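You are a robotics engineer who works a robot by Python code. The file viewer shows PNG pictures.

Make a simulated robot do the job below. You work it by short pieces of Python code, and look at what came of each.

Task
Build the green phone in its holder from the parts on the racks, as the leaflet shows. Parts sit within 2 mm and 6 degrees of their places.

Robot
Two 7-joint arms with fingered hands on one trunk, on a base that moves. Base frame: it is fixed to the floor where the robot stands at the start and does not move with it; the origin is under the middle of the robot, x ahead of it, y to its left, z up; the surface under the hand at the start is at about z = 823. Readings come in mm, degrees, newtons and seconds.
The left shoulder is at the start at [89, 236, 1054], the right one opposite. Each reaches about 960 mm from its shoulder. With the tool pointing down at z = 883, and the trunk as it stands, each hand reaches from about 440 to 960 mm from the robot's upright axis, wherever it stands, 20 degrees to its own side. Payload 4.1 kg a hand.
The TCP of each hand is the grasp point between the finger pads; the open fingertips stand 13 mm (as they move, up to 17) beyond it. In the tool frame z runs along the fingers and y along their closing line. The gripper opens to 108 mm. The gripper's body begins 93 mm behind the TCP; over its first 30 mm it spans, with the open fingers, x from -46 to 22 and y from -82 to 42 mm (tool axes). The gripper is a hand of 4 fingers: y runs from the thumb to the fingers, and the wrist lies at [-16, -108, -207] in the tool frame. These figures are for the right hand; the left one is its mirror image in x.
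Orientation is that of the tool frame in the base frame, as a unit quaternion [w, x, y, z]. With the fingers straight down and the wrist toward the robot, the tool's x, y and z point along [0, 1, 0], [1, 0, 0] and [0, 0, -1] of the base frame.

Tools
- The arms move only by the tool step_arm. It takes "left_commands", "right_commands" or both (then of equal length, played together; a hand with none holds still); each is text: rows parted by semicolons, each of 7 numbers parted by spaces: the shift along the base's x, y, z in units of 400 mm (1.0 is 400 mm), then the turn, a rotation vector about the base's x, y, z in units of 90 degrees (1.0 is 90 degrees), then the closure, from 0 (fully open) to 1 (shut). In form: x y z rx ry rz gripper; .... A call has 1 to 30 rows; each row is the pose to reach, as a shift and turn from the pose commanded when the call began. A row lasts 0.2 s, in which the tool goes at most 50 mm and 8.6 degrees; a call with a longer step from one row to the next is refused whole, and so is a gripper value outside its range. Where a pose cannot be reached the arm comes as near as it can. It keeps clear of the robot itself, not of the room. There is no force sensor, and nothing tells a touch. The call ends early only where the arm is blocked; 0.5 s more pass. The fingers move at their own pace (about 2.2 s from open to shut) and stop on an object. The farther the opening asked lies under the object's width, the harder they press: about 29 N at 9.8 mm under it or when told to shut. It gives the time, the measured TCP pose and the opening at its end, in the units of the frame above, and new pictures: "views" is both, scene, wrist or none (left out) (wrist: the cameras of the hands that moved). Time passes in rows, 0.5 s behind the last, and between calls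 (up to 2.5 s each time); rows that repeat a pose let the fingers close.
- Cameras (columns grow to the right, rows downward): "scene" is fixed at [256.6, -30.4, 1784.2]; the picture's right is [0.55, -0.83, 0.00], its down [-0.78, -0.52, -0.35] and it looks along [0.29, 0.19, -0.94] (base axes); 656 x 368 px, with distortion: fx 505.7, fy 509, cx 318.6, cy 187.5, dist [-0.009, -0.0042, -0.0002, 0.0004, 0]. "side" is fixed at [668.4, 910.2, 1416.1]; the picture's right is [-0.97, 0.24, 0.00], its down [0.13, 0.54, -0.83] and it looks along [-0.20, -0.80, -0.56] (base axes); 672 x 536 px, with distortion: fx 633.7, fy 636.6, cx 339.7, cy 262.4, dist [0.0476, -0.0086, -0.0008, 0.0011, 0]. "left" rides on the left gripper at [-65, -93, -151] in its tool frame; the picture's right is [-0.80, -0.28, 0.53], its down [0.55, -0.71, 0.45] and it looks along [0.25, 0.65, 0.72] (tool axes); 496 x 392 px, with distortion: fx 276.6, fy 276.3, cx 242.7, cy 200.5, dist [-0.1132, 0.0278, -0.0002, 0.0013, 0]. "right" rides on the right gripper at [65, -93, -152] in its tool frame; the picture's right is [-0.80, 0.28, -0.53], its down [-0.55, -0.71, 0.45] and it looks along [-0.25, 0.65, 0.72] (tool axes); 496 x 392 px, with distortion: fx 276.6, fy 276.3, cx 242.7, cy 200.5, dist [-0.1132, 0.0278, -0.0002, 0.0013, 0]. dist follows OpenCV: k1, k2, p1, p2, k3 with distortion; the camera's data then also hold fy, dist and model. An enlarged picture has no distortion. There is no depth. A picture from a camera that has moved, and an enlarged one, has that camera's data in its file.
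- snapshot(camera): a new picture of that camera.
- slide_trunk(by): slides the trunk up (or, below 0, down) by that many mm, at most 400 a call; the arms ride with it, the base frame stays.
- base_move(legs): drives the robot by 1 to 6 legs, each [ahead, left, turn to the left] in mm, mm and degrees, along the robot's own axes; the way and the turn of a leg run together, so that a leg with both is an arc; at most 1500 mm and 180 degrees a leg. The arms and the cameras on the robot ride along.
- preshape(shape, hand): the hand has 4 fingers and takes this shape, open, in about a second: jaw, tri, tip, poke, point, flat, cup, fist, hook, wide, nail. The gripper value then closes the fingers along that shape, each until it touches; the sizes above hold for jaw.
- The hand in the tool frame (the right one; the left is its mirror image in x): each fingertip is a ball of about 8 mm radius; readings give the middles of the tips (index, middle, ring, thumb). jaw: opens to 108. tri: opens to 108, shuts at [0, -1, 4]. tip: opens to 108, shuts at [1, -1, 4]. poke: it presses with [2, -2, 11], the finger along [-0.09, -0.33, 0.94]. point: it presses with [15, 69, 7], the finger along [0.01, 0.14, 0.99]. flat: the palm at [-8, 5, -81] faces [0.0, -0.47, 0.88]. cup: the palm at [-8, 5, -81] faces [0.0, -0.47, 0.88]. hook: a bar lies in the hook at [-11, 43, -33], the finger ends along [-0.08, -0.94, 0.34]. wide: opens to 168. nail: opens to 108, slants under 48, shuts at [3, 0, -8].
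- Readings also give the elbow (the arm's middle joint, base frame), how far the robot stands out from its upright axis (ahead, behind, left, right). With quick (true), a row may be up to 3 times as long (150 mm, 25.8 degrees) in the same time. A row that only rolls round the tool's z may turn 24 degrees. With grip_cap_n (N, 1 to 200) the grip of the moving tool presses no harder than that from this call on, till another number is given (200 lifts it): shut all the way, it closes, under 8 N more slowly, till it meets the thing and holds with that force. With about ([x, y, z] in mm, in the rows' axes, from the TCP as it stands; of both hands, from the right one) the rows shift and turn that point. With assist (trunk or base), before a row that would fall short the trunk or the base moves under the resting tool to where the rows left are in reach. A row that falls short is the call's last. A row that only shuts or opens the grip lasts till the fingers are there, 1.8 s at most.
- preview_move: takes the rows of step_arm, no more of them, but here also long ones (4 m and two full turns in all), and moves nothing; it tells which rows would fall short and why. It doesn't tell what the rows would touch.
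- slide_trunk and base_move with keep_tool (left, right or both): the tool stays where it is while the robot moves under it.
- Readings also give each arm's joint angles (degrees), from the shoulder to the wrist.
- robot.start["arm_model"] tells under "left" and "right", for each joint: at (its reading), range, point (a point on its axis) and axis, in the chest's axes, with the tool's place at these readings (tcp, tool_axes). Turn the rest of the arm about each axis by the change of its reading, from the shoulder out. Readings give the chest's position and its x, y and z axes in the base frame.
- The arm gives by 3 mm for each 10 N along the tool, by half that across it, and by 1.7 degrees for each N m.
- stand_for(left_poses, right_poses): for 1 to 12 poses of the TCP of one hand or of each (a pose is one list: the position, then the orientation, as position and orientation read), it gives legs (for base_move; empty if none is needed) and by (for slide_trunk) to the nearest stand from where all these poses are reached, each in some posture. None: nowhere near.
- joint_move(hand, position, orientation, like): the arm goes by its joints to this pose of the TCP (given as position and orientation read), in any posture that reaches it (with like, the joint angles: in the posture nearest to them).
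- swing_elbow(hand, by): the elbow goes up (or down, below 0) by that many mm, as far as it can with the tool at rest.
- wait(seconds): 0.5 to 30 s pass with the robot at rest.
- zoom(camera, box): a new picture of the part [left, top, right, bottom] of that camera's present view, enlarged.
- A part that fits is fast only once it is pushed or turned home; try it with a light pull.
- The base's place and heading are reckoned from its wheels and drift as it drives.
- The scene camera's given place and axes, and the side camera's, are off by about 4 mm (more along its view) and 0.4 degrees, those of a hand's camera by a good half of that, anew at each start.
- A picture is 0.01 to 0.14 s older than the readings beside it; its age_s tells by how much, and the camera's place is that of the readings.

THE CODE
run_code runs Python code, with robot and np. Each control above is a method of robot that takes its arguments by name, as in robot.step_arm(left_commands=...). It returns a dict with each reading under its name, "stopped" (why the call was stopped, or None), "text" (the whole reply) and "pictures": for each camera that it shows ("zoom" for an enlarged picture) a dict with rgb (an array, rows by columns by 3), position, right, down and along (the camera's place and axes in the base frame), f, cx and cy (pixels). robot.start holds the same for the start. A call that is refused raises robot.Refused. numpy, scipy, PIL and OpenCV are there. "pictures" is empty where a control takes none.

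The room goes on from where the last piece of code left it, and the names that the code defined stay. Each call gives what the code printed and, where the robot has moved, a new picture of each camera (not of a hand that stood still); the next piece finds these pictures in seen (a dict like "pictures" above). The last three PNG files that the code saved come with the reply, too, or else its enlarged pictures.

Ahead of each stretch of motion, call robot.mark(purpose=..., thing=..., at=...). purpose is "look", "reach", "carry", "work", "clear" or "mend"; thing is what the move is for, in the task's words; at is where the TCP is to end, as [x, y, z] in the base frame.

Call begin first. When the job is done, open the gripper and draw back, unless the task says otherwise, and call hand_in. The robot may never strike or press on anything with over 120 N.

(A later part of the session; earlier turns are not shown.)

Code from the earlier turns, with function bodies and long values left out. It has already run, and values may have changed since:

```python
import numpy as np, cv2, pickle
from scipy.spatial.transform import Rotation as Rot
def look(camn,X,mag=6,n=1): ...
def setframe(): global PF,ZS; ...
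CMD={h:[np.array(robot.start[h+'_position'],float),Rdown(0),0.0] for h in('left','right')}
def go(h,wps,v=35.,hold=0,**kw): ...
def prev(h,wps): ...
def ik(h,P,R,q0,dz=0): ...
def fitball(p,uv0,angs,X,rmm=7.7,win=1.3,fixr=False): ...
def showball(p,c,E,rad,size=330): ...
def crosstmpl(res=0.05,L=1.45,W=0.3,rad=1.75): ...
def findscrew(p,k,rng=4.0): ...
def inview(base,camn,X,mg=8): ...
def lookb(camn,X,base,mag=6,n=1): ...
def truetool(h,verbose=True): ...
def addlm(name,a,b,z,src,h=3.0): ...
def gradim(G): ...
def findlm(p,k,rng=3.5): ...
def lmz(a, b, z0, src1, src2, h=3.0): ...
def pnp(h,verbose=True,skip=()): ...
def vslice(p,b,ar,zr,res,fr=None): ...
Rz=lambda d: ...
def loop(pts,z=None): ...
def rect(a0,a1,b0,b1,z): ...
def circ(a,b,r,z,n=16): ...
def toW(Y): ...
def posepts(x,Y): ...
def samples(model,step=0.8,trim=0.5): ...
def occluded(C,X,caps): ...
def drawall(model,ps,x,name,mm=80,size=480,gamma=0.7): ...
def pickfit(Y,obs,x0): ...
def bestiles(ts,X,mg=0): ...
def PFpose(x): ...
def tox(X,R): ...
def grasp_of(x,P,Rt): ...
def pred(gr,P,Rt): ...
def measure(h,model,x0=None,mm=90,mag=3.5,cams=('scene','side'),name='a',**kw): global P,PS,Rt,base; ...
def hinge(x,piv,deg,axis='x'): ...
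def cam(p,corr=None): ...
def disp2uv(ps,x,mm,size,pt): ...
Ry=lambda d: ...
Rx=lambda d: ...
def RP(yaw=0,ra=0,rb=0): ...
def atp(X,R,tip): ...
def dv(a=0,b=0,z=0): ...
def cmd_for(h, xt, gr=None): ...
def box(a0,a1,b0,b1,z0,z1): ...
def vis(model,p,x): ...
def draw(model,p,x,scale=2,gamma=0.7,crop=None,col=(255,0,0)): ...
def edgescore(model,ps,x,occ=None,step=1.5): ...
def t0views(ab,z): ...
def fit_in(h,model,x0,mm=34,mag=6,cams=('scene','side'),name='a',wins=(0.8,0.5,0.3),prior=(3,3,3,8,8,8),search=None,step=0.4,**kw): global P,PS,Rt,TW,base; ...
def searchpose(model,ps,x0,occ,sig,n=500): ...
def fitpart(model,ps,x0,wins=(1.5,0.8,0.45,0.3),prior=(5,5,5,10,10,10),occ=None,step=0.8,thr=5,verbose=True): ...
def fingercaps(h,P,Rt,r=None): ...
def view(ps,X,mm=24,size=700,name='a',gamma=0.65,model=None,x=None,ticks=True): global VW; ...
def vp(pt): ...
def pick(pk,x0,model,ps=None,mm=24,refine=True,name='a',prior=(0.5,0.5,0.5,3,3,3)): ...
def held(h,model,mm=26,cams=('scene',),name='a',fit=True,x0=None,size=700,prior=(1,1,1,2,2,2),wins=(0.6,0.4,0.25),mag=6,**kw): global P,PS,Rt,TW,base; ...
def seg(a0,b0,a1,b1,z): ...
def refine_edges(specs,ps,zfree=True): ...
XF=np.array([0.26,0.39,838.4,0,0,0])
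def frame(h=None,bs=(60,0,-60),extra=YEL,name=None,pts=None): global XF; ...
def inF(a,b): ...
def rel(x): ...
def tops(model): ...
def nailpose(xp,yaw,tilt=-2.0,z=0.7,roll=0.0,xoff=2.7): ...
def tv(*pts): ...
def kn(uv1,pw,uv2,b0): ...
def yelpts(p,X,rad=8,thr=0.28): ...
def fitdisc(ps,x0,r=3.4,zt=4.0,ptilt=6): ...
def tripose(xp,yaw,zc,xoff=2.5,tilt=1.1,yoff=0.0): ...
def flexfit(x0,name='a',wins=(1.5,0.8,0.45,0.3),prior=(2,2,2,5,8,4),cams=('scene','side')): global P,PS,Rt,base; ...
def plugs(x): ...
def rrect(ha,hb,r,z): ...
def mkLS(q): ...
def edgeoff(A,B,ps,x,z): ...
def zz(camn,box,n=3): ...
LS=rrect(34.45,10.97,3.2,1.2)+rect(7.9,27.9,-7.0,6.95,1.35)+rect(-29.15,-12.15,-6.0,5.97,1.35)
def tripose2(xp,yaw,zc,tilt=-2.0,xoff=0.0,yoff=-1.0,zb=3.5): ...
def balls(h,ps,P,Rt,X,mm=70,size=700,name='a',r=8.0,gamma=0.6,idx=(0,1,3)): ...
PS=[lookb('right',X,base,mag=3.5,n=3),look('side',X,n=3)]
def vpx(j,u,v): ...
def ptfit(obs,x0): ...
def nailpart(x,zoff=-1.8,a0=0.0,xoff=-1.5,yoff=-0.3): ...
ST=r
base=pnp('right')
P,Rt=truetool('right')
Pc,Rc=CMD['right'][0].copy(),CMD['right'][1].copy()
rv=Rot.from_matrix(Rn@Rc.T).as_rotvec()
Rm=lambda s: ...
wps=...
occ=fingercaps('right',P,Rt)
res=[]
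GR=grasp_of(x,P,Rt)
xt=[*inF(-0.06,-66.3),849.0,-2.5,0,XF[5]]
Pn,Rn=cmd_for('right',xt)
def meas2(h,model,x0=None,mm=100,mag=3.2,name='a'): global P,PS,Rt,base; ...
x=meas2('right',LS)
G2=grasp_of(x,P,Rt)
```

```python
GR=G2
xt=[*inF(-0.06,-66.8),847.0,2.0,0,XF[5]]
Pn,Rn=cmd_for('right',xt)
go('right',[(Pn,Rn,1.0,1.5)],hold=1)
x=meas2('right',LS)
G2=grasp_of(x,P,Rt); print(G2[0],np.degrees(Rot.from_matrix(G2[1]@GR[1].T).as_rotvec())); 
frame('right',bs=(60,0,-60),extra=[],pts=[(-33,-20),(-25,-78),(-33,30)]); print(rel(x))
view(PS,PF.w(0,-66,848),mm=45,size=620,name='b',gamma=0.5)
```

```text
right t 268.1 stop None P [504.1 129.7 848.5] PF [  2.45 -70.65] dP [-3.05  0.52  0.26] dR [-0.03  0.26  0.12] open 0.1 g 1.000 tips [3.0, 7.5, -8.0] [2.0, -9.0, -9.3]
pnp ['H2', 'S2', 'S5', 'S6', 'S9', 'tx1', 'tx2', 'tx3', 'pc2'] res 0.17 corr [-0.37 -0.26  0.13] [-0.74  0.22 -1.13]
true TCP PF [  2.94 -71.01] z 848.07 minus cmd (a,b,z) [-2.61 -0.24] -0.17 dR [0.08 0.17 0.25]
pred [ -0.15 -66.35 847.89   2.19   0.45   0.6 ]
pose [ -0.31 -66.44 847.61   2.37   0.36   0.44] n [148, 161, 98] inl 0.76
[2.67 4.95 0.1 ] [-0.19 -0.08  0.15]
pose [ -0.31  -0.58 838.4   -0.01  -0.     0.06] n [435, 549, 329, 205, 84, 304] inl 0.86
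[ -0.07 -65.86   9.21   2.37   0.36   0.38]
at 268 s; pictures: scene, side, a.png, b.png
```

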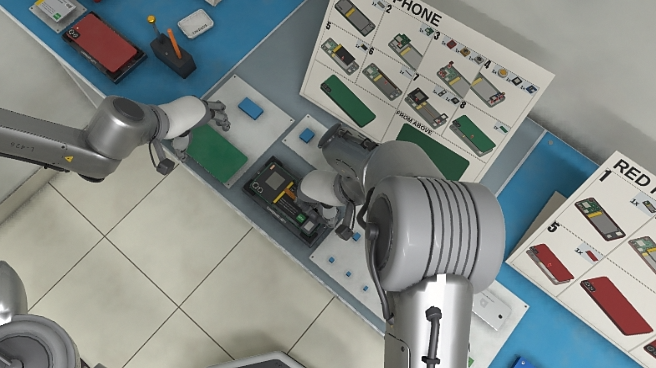

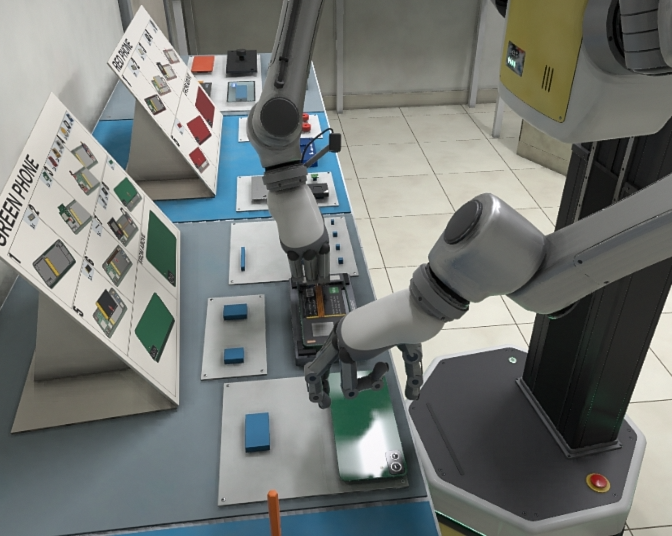

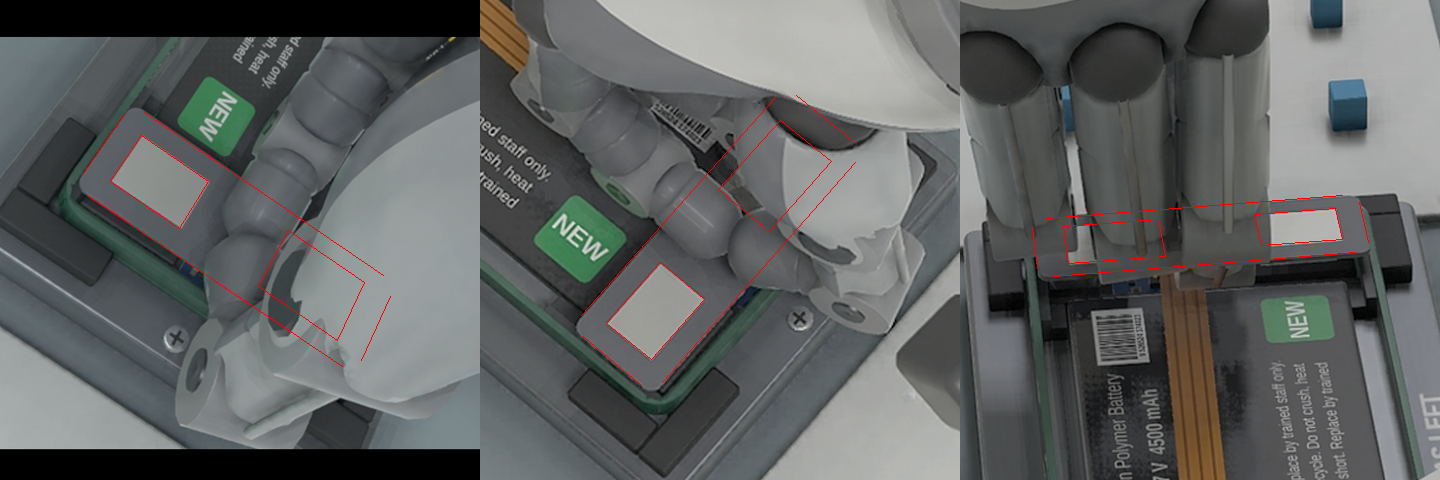

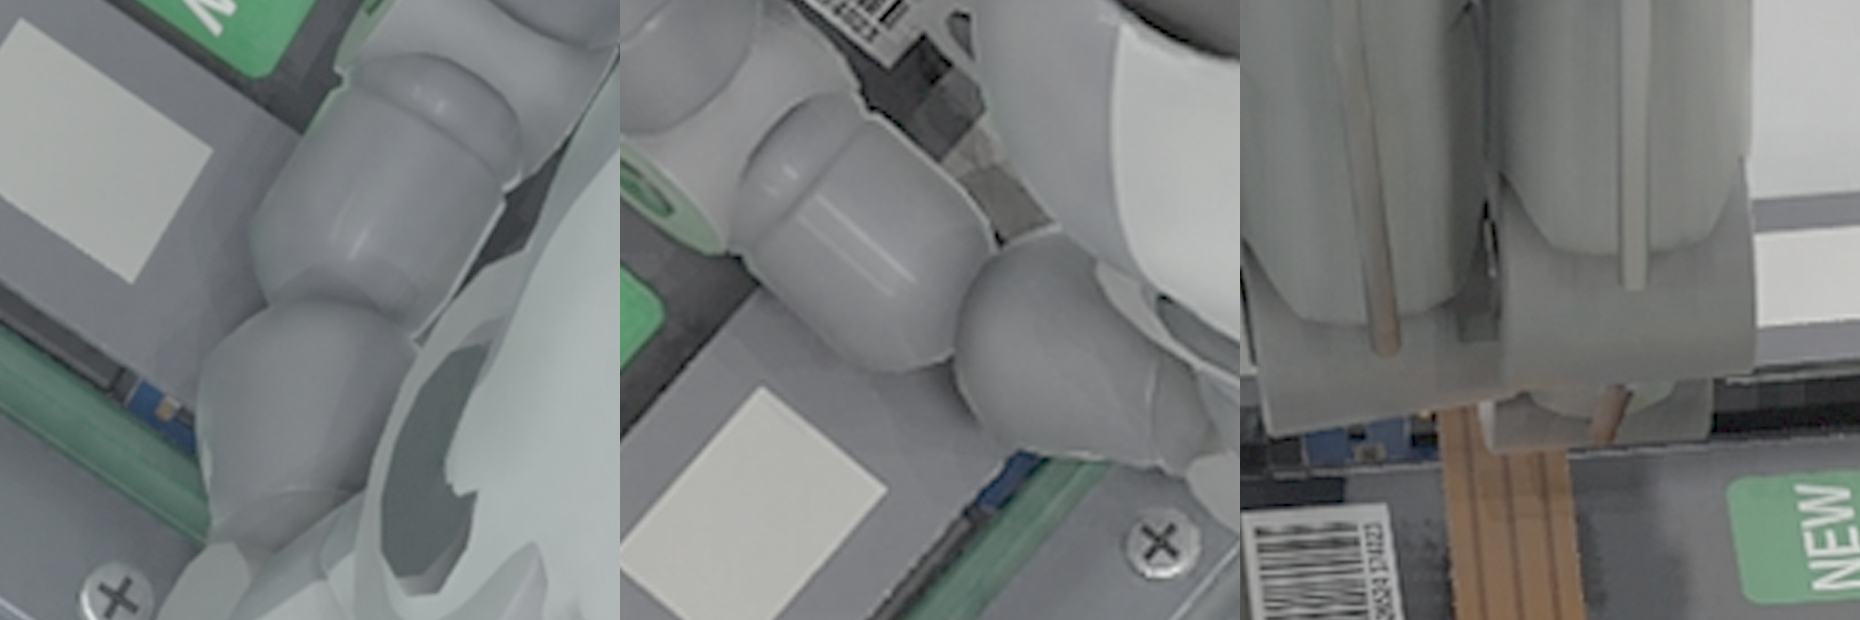

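```python
GR=G2
Pc,Rc=CMD['right'][0].copy(),CMD['right'][1].copy()
robot.mark(purpose='clear',thing='lower shield',at=[float(v) for v in Pc+dv(0,-0.5,-1.1)])
go('right',[(Pc+dv(0,-0.5,-1.1),Rz(-0.2)@Rc,1.0),(None,None,1.0),(None,None,0.97),(None,None,0.94)],hold=2)
x=meas2('right',LS,x0=[*inF(0,-65),845.5,5,0,0])
G2=grasp_of(x,P,Rt); print(G2[0],np.degrees(Rot.from_matrix(G2[1]@GR[1].T).as_rotvec())); print(rel(x))
```

```text
right t 269.6 stop None P [505.1 127.7 846.2] PF [  3.7 -72.5] dP [-1.99 -0.98 -0.94] dR [-0.03  0.26  0.32] open 8.0 g 0.940 tips [2.6, 11.5, -7.4] [1.9, -12.1, -9.1]
pnp ['H2', 'S0', 'S2', 'S5', 'S6', 'S9', 'tx1', 'tx2', 'tx3', 'bc1', 'pc2'] res 0.24 corr [-0.08 -0.2  -0.03] [-0.92  0.06 -0.09]
true TCP PF [  2.47 -72.52] z 845.95 minus cmd (a,b,z) [-3.07 -1.24] -1.19 dR [-0.15  0.15  0.22]
pred [ -0.24 -65.58 845.5    5.     0.     0.  ]
pose [ -1.03 -63.62 846.37   1.85   2.12   1.16] n [136, 109, 53] inl 0.73
[ 2.65  9.08 -1.45] [ 0.27  1.66 -1.2 ]
[ -0.79 -63.04   7.97   1.85   2.12   1.1 ]
at 270 s; pictures: scene, right, side, a.png
```

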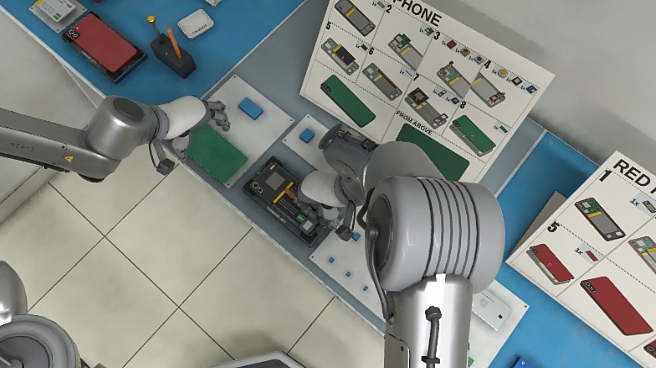

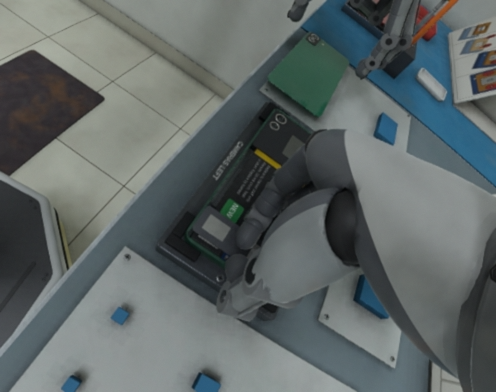

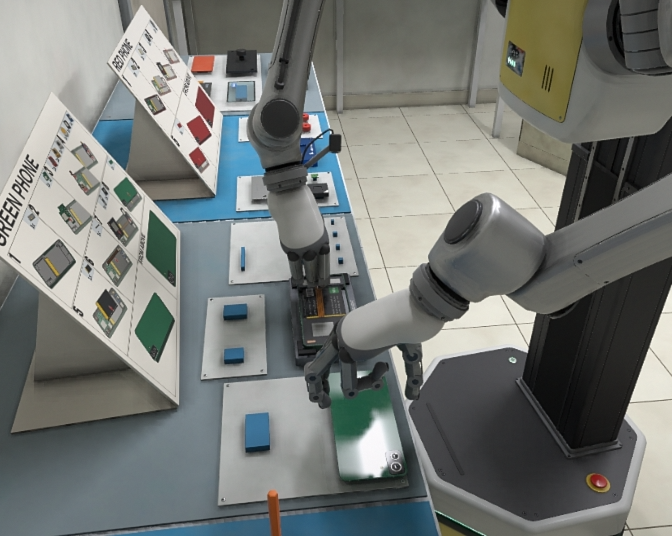

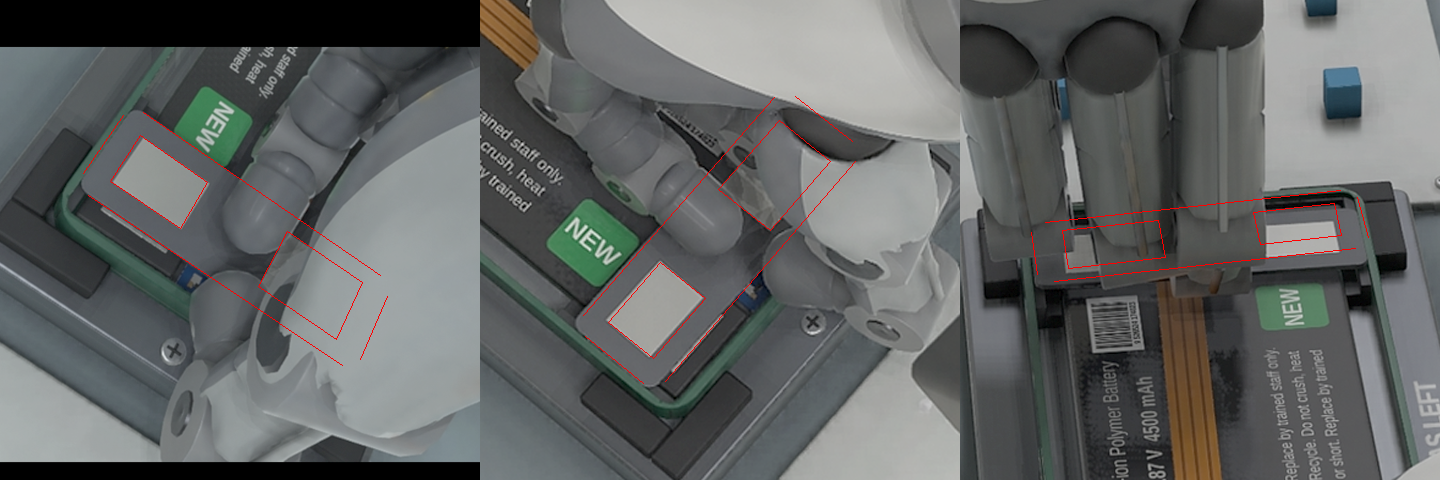

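```python
occ=fingercaps('right',P,Rt)
for b0 in(-63,-61.5):
  for z0 in(844,845):
    for rx in(0,4):
        xx=fitpart(LS,PS,[-0.3,b0,z0,rx,0,0.5],wins=(1.5,0.8,0.45,0.3),occ=occ)
view(PS,PF.w(-5,-63,845),mm=80,size=620,name='b',gamma=0.5)
```

```text
pose [ -0.42 -62.79 844.29   3.24   0.06  -0.26] n [154, 176, 108] inl 0.91
pose [ -0.42 -62.78 844.29   3.25   0.06  -0.24] n [155, 177, 108] inl 0.92
pose [ -0.42 -62.78 844.28   3.23   0.09  -0.24] n [153, 177, 108] inl 0.91
pose [ -0.42 -62.79 844.28   3.27   0.06  -0.25] n [154, 177, 108] inl 0.90
pose [ -0.42 -62.78 844.27   3.26   0.1   -0.2 ] n [157, 177, 108] inl 0.90
pose [ -0.42 -62.79 844.27   3.24   0.1   -0.24] n [153, 178, 108] inl 0.91
pose [ -0.42 -62.77 844.26   3.28   0.1   -0.19] n [158, 177, 108] inl 0.91
pose [ -0.42 -62.78 844.29   3.25   0.05  -0.2 ] n [156, 177, 108] inl 0.91
at 270 s; pictures: b.png
```

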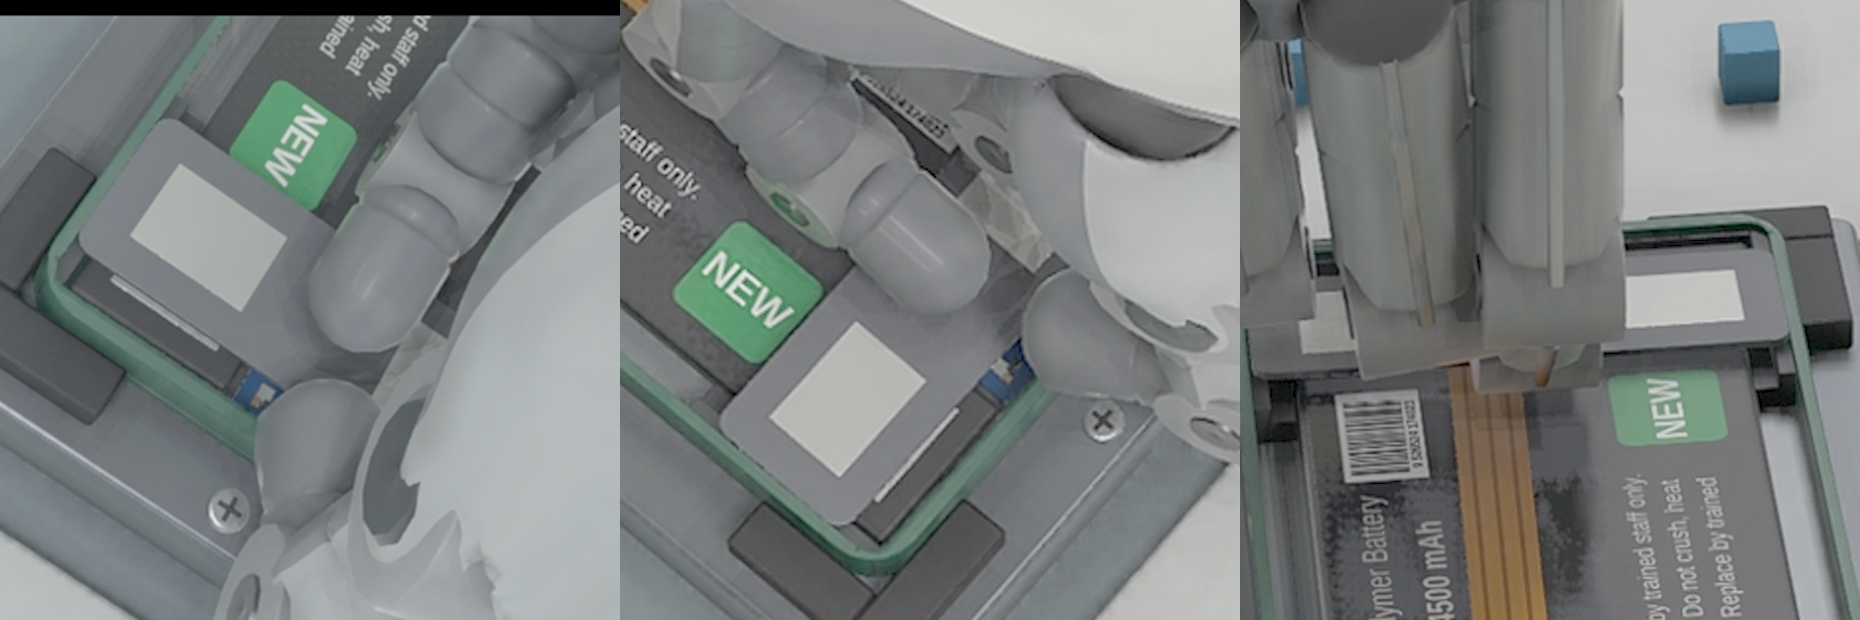

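```python
x=fitpart(LS,PS,[-0.42,-62.78,844.29,3.25,0.06,-0.24],occ=occ); X1=x.copy()
def idxrel(x):
    Xp,Rp_=PFpose(x); return [np.round(Rp_.T@(P+Rt@np.array(ST['right_fingertips'][i])-Xp),1) for i in(0,3)]
print(idxrel(x))
Pc,Rc=CMD['right'][0].copy(),CMD['right'][1].copy()
robot.mark(purpose='mend',thing='lower shield',at=[float(v) for v in Pc+dv(-12,2,0.3)])
go('right',[(Pc+dv(-3,0.2,0.3),Rc,0.94,2),(Pc+dv(-12,2,0.3),Rc,0.905,2)],hold=1)
def meas3(h,model,x0,mm=100,mag=3.2,name='a',wins=(2,1.2,0.8,0.45,0.3)):
    global P,Rt,PS,base
    base=pnp(h);P,Rt=truetool(h)
    X=PFpose(np.array(x0[0],float))[0]; PS=[lookb(h,X,base,mag=mag,n=2)]+[look(c,X,n=2) for c in('scene','side')]
    occ=fingercaps(h,P,Rt); out=[]
    import io,contextlib,re
    for q in x0:
        s=io.StringIO()
        with contextlib.redirect_stdout(s): xx=fitpart(model,PS,q,wins=wins,occ=occ)
        t=s.getvalue(); n=sum(int(v) for v in re.findall(r'\d+',t.split(' n ')[1].split(']')[0])); inl=float(t.split('inl')[1]); out.append((n*inl,xx,t))
    out.sort(key=lambda o:-o[0]); print(out[0][2],end=''); x=out[0][1]; drawall(model,PS,x,name,mm); return x
x=meas3('right',LS,[X1+[0,d,0,0,0,0] for d in(0,2,4)])
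print(rel(x),idxrel(x))
```

```text
pose [ -0.42 -62.78 844.27   3.24   0.11  -0.23] n [153, 177, 108] inl 0.91
[array([-0.2,  2.9,  7.4]), array([  3.6, -19.5,  13.8])]
right t 271.6 stop None P [494.8 131.4 847.7] PF [ -6.99 -70.14] dP [-0.64 -0.78  0.26] dR [-0.06  0.23 -0.02] open 10.8 g 0.905 tips [1.6, 13.8, -7.2] [0.4, -14.0, -9.3]
pnp ['S0', 'S2', 'S5', 'S6', 'S9', 'tx1', 'tx2', 'tx3', 'bc1', 'pc2'] res 0.18 corr [-0.07 -0.18 -0.09] [-2.55 -0.33  0.76]
true TCP PF [ -8.04 -71.07] z 846.50 minus cmd (a,b,z) [-1.59 -1.8 ] -0.93 dR [-0.24  0.11 -0.12]
pose [ -0.47 -60.79 844.52   4.41   0.06   2.42] n [111, 127, 85] inl 0.91
[ -0.23 -60.21   6.12   4.41   0.06   2.36] [array([-9.6,  5.3,  6.8]), array([ -6.3, -21.2,  14.9])]
at 272 s; pictures: scene, right, side, a.png
```

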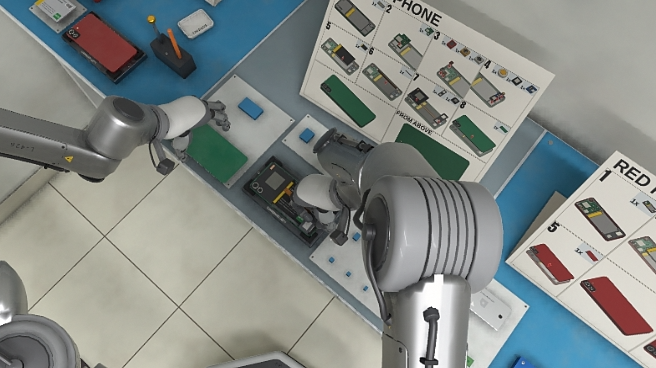

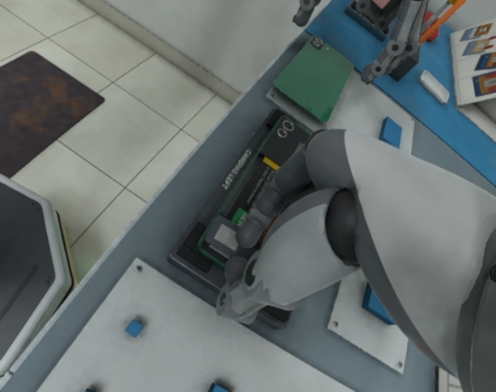

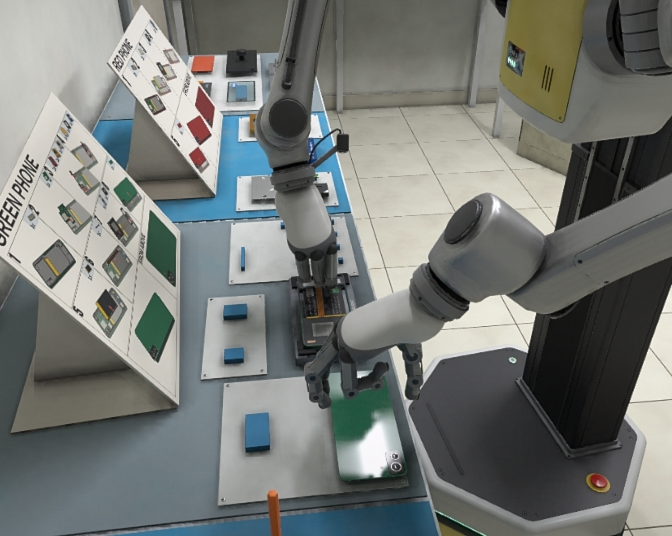

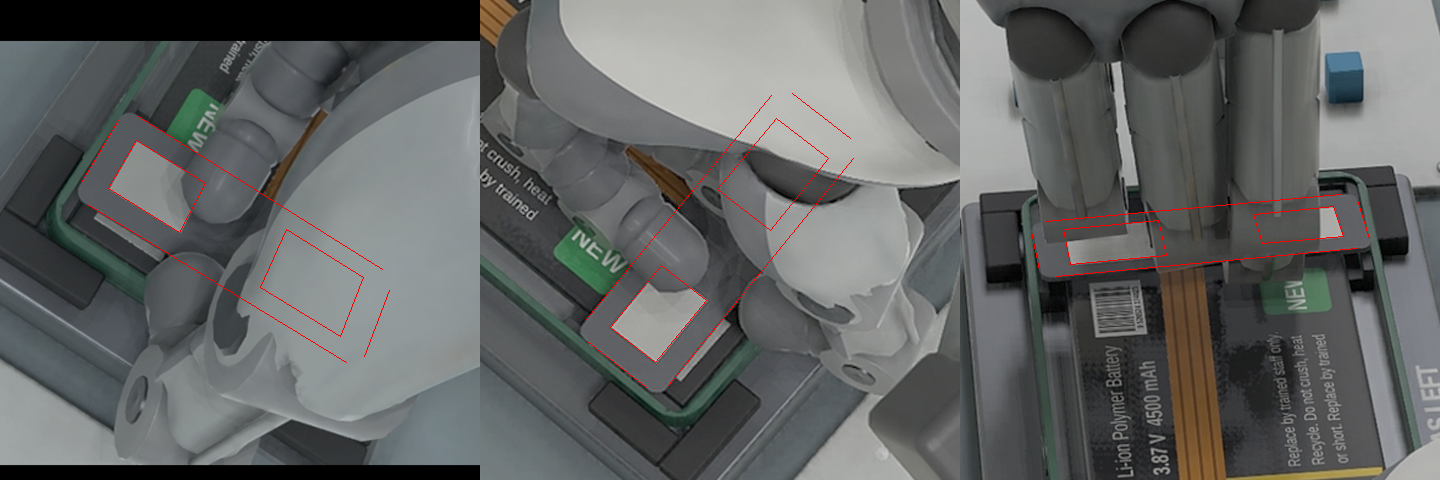

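```python
X1=x.copy()
Pc=CMD['right'][0].copy()
go('right',[(Pc+dv(-3,0.6,-0.4),Rc,0.895,2),(Pc+dv(-14,3,-0.4),Rc,0.85,2)],hold=1)
x=meas3('right',LS,[X1+[0,d,dz,drx,0,dy] for d in(-2,0,2,4) for dz,drx in((0,0),(-0.7,-4)) for dy in(0,-2.5)])
print(rel(x),idxrel(x))
```

```text
right t 273.5 stop None P [486.2 135.  848.8] PF [-15.97 -67.65] dP [ 4.27 -1.93  1.76] dR [-0.2  -0.02 -0.34] open 16.7 g 0.850 tips [2.4, 15.0, -8.1] [0.8, -15.1, -8.9]
pnp ['S2', 'S5', 'S6', 'S9', 'tx1', 'tx2', 'tx3', 'bc1', 'pc2'] res 0.18 corr [-0.15 -0.02 -0.05] [-2.21 -0.63 -0.85]
true TCP PF [-17.16 -68.77] z 847.14 minus cmd (a,b,z) [ 3.29 -2.49] 0.10 dR [-0.31 -0.06 -0.32]
pose [ -0.24 -58.53 845.57   3.07  -1.34   3.58] n [78, 99, 88] inl 0.95
[  0.01 -57.95   7.17   3.07  -1.34   3.52] [array([-19.4,   7.3,   7.6]), array([-16.2, -22. ,  14.3])]
at 274 s; pictures: scene, right, side, a.png
```

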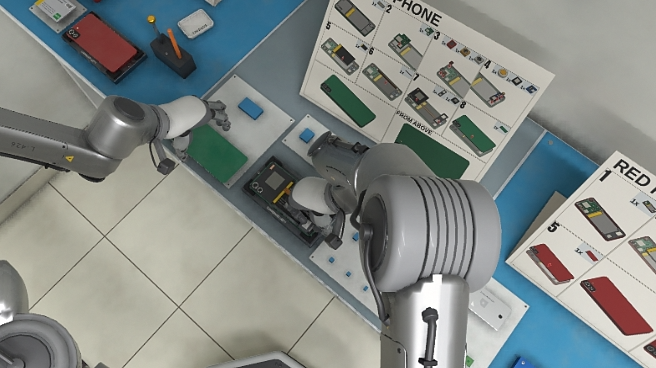

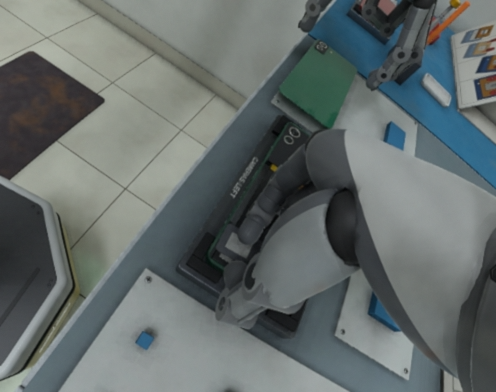

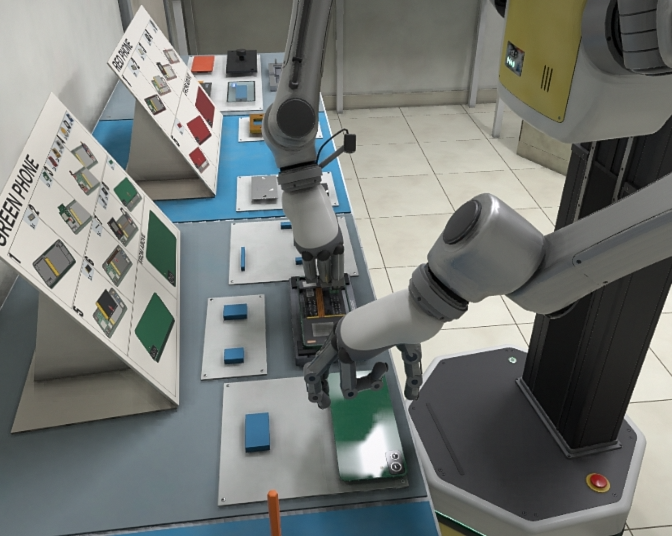

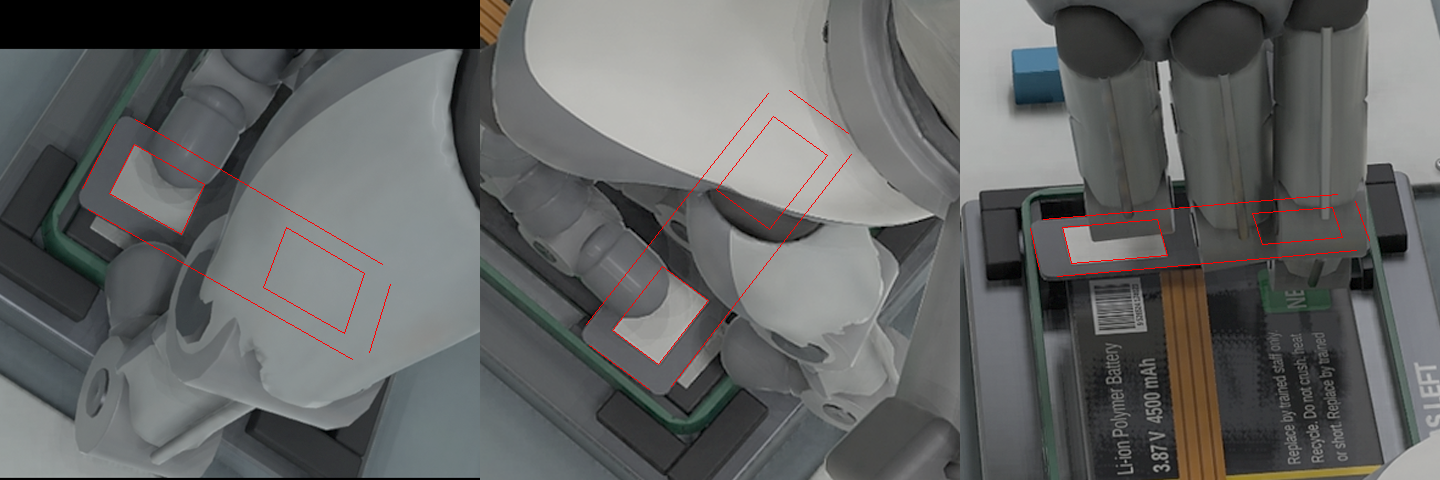

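```python
print(ST['text'][:1500])
XF0=XF.copy()
frame('right',bs=(60,0,-60),extra=[],pts=[(-33,-20),(-33,30)],name='c')
view(PS,PF.w(-20,-66,846),mm=55,size=620,name='b',gamma=0.5)
am=robot.start['arm_model']['right']; print([ (j['at'],j['range']) for j in am['joints']] if 'joints' in am else am)
```

```text
clock: 273.5
left_position: [508.7, 404.2, 878.9]
left_orientation: [0.007, 0.754, 0.657, 0.004]
left_opening: 87.4
left_shape: tri
left_fingertips: [[-8.2, 51.7, 3.8], [9.2, 51.4, 3.8], [26.7, -7.5, -59.9], [6.1, -51.1, 3.4]]
left_joint angles: [78.5, 95.8, -124.3, 127.1, 4.9, -27.9, 97.9]
left_elbow: [187.1, 597.6, 1301.0]
right_position: [486.2, 135.0, 848.8]
right_orientation: [-0.068, 0.014, 0.995, -0.075]
right_opening: 16.7
right_shape: nail
right_fingertips: [[2.4, 15.0, -8.1], [-10.0, -4.2, -50.5], [-27.2, -7.8, -60.1], [0.8, -15.1, -8.9]]
right_joint angles: [122.4, -0.7, -137.2, 84.2, -141.9, -22.8, -87.2]
right_elbow: [404.3, -45.9, 1362.0]
right joints allow a turn about the tool's z of: [0.0, -60.0]
trunk travel left (down, up): [-715.0, 225.0]
robot x, y, heading: [-1.7, 1.2, 0.1]
stands out: [588.0, 289.0, 683.0, 317.0]
chest position: [6.3, 2.4, 1206.7]
chest axes: [[1.0, -0.0002, -0.0051], [0.0002, 1.0, -0.0021], [0.0051, 0.0021, 1.0]]
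pose [ -0.48   0.08 838.4    0.    -0.     0.09] n [430, 512, 288, 187, 217] inl 0.80
{'at': [99.19, 53.72, -56.26, 79.72, -104.58, 91.93, -134.26], 'range': [[-66.0, 170.0], [-23.0, 147.0], [-147.0, 147.0], [2.0, 144.0], [-164.0, 164.0], [-115.0, 115.0], [-172.0, 172.0]], 'point': [[65.4, -166.4, 0.5], [86.8, -232.5, 24.6], [177.7, -293.5, 59.3], [402.5, -409.9, 152.9], [481.2, -355.4, 207.7], [563.8, -149.2, 280.7], [597.2, -149.2, 237.0]], 'axis': [[-0.0013, -0.9555, 0.2948], [0.1639, -0.2911, -0.9426], [0.7919, -0.5309, 0.3017], [-0.463, -0.2, 0.8635], [0.533, 0.7156, 0.4515], [-0.5688, 0.6981, -0.4349], [0.6081, 0.0009, -0.7938]], 'slides': [False, False, False, False, False, False, False], 'tcp': [673.6, -132.8, 74.6], 'tool_axes': [[-0.0003, 1.0, 0.001], [1.0, 0.0003, 0.0079], [0.0079, 0.001, -1.0]]}
at 274 s; pictures: c.png, b.png
```

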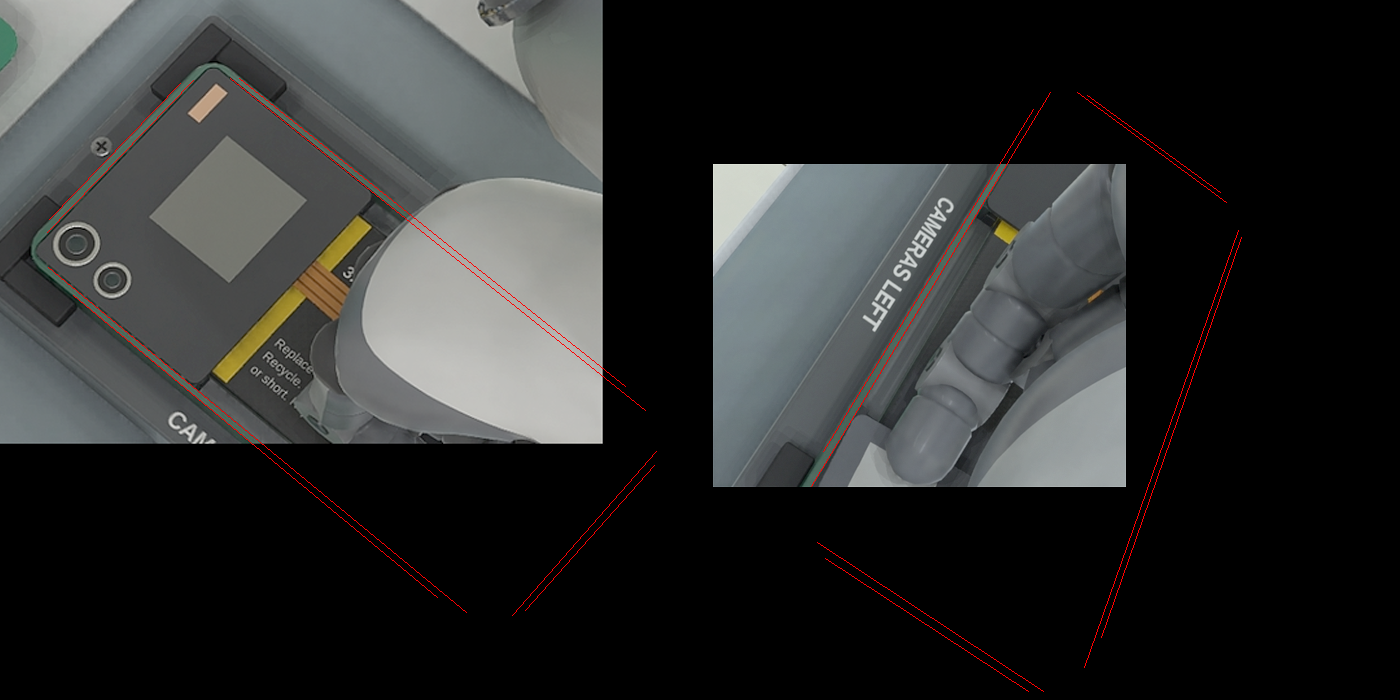

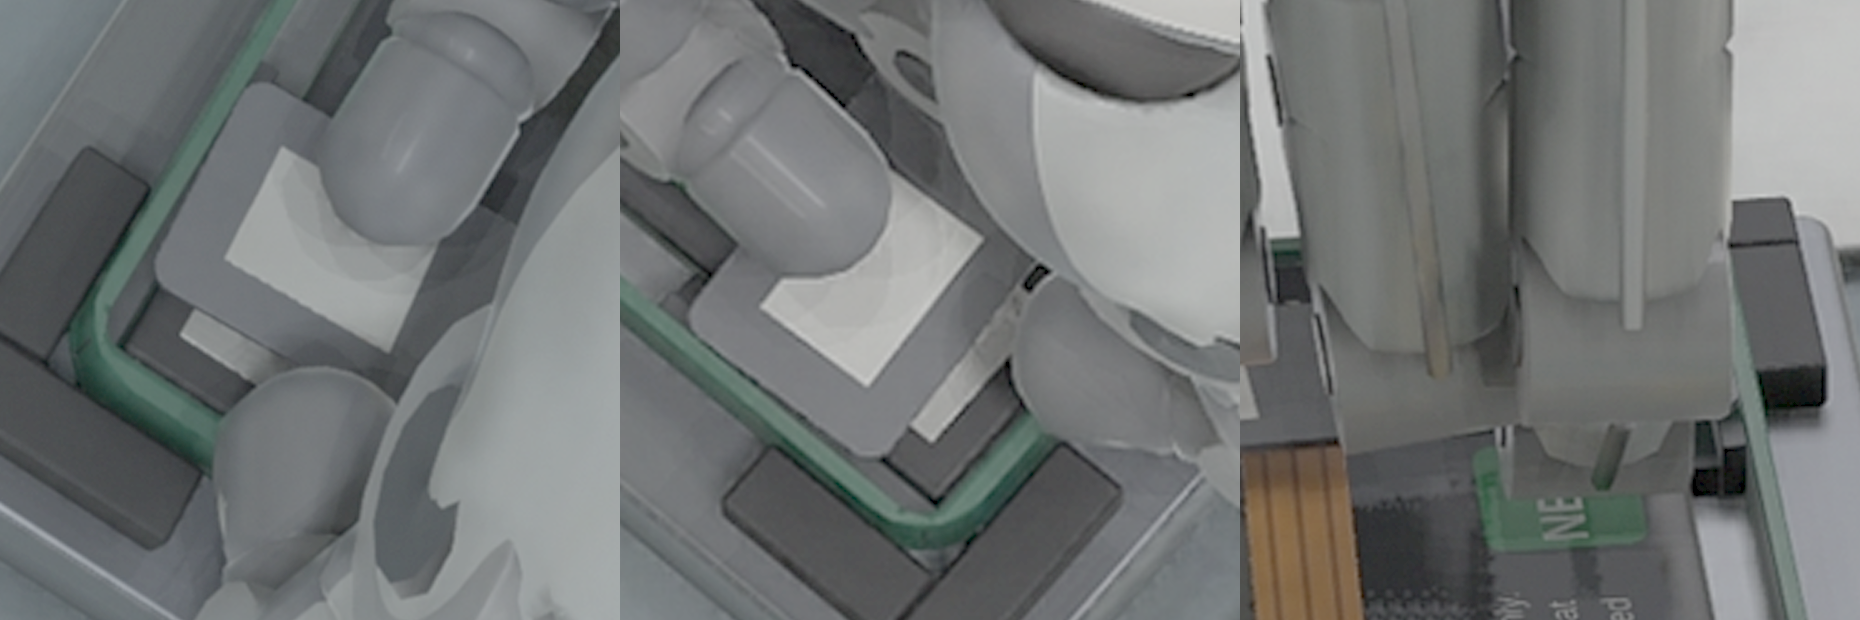

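```python
XF=XF0.copy(); XF[:2]=[-0.45,-0.3]; XF[5]=0.03
X1=x.copy()
Pc,Rc=CMD['right'][0].copy(),CMD['right'][1].copy()
cI=Rt@np.array(ST['right_fingertips'][0])
Rn=Rz(-3.3)@Rc; Pn=Pc+cI-Rz(-3.3)@cI+dv(0.5,-3.5,0)
prev('right',[(Pn+dv(0,0,-0.7),Rn,0.85)])
go('right',[(Pn,Rn,0.85,1.5),(Pn+dv(0,0,-0.7),Rn,0.85)],hold=1)
x=meas3('right',LS,[np.array([-0.4,b,z,3,ry,yw]) for b in(-64,-62,-60) for z,ry in((844.3,0),(845.2,-1.3)) for yw in(0,2.5)])
print(rel(x),idxrel(x),ST["right joints allow a turn about the tool's z of"])
```

```text
every row is in reach
right fingertips at the last pose, as now bent (base frame): [[479.0, 149.0, 852.0], [496.0, 135.0, 896.0], [514.0, 130.0, 903.0], [478.0, 118.0, 858.0]]
right t 274.7 stop None P [484.  133.3 848.6] PF [-17.94 -69.62] dP [ 2.95 -0.07  2.26] dR [-0.2   0.08 -0.5 ] open 17.1 g 0.850 tips [1.4, 17.1, -6.8] [0.8, -15.1, -8.9]
pnp ['S0', 'S2', 'S5', 'S6', 'S9', 'tx1', 'tx2', 'tx3', 'bc1', 'pc2'] res 0.22 corr [-0.09 -0.24 -0.09] [-1.12 -0.02  0.01]
true TCP PF [-20.05 -70.81] z 847.82 minus cmd (a,b,z) [ 0.82 -0.88] 1.48 dR [-0.34 -0.11 -0.63]
pose [ -0.14 -58.36 845.06   2.69  -1.57   3.65] n [83, 89, 120] inl 0.91
[  0.28 -58.06   6.66   2.69  -1.57   3.62] [array([-20.6,   7.2,   7.2]), array([-20.1, -24. ,  15.6])] [0.0, -70.0]
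at 275 s; pictures: scene, right, side, a.png
```

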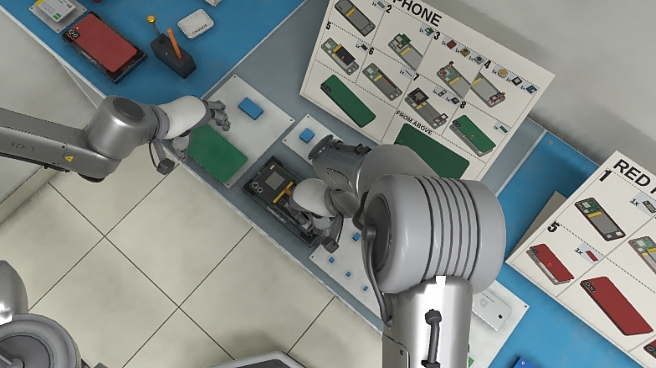

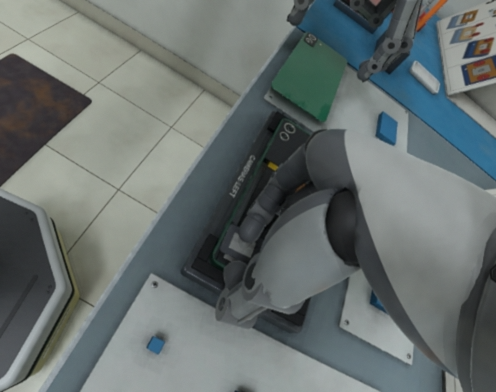

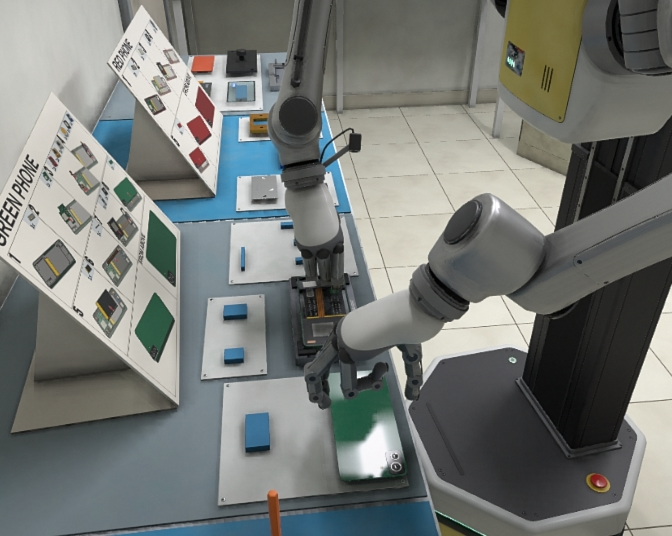

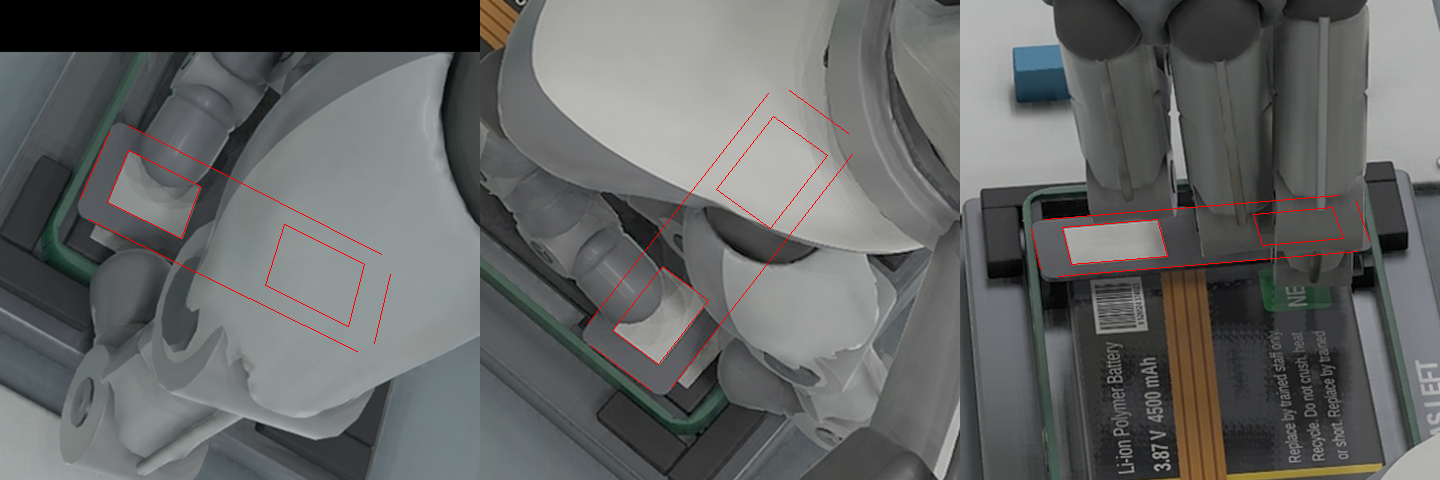

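```python
X1=x.copy()
OFF=dv(-2.5,-1.3,-0.9)
def RA(d): return Rz(PF.ang)@Rx(d)@Rz(-PF.ang)
def byindex(B,R,op): return B-R@np.array([2.5,8+op/2,-7.5])-OFF
B=P+Rt@np.array(ST['right_fingertips'][0]); print(PF.l(B),B[2])
Rc=CMD['right'][1].copy(); R2=RA(10)@Rc; print(R2[:,2])
B1=B+dv(0,-0.5,1.2); B2=B+dv(0,-1.5,2.2)
wps=[(byindex(B1,Rc,17),Rc,0.85,2),(byindex(B1,Rc,1.5),Rc,0.985,2),(byindex(B2,R2,1.5),R2,0.985,0.7)]
prev('right',wps)
robot.mark(purpose='mend',thing='lower shield',at=[float(v) for v in wps[-1][0]])
go('right',wps,hold=1,grip_cap_n=200)
x=meas3('right',LS,[np.array([-0.3,b,z,rx,ry,yw]) for b in(-62,-60,-58) for z,rx,ry in((844.8,6,0),(845.5,8,-1.3),(846.5,12,-1)) for yw in(0.5,3.5)])
print(rel(x),idxrel(x))
```

```text
[-21.37 -52.89] 852.0430966581258
[-0.12  0.03 -0.99]
every row is in reach
right fingertips at the last pose, as now bent (base frame): [[484.0, 157.0, 855.0], [500.0, 134.0, 896.0], [518.0, 128.0, 903.0], [483.0, 124.0, 856.0]]
right t 277.2 stop None P [485.4 140.1 847.9] PF [-17.41 -62.7 ] dP [-0.71 -1.08  0.74] dR [-0.14 -0.13 -0.09] open 0.1 g 0.985 tips [4.8, 5.2, -8.2] [3.2, -5.4, -10.1]
pnp ['S2', 'S5', 'S6', 'S9', 'tx1', 'tx2', 'tx3', 'bc1', 'pc2'] res 0.12 corr [-0.02  0.29 -0.29] [-0.29 -1.82  1.02]
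true TCP PF [-19.58 -62.47] z 846.37 minus cmd (a,b,z) [-2.74 -0.94] -0.79 dR [-0.39  0.25 -0.16]
pose [ -2.23 -64.18 846.18   7.02   0.76  -0.07] n [72, 53, 72] inl 0.83
[ -1.82 -63.87   7.78   7.02   0.76  -0.1 ] [array([-21.4,   7.5,   7.9]), array([-19. ,  -2.7,  10.7])]
at 277 s; pictures: scene, right, side, a.png
```

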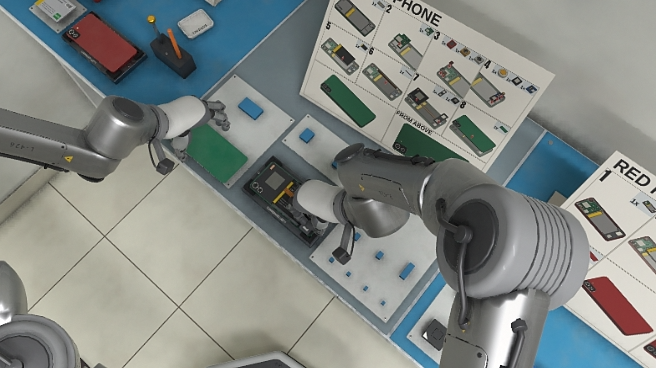

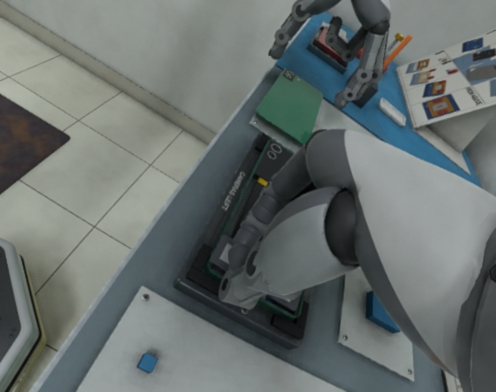

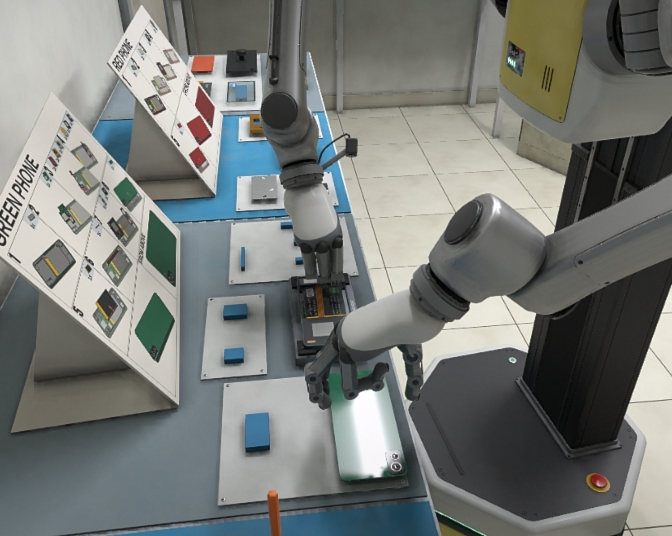

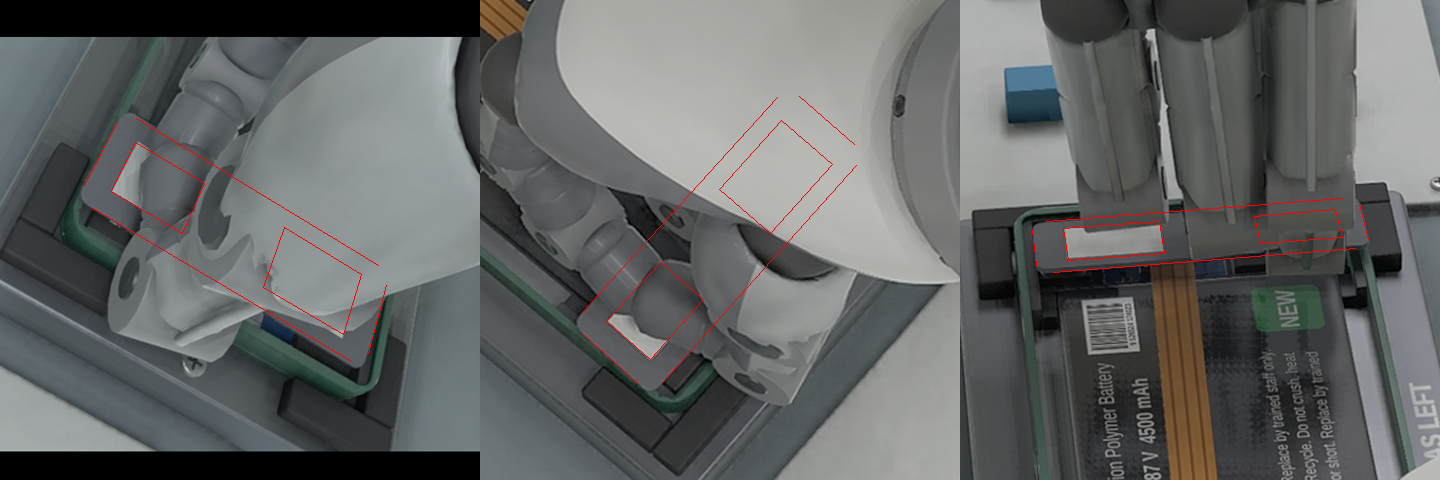

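```python
X1=x.copy()
Pc,Rc=CMD['right'][0].copy(),CMD['right'][1].copy()
go('right',[(Pc+dv(1.7,1.8,0),Rc,0.985,1.3),(Pc+dv(1.7,1.8,-1.0),Rc,0.985)],hold=1)
x=meas3('right',LS,[np.array([a,b,z,7,ry,0]) for a in(-1.2,-0.3,0.5) for b in(-63.5,-62) for z,ry in((845.1,0),(845.9,1.2),(845.9,-1.2))])
print(rel(x),idxrel(x))
```

```text
right t 278.5 stop None P [486.2 141.9 847.2] PF [-16.85 -60.81] dP [-1.83 -0.85  1.04] dR [ 0.08 -0.02 -0.22] open 0.1 g 0.985 tips [4.8, 5.2, -8.2] [3.2, -5.4, -10.1]
pnp ['S2', 'S5', 'S6', 'S9', 'tx1', 'tx2', 'tx3', 'bc1', 'pc2'] res 0.14 corr [-0.11 -0.11 -0.08] [-1.31  0.14 -0.02]
true TCP PF [-18.01 -61.64] z 845.93 minus cmd (a,b,z) [-2.87 -1.91] -0.23 dR [-0.17  0.   -0.23]
pose [ -0.7  -63.85 846.12   8.61   1.16  -0.98] n [113, 53, 87] inl 0.92
[ -0.29 -63.55   7.72   8.61   1.16  -1.01] [array([-21.6,   7.8,   7.1]), array([-19.1,  -2.3,  10.2])]
at 278 s; pictures: scene, side, a.png
```

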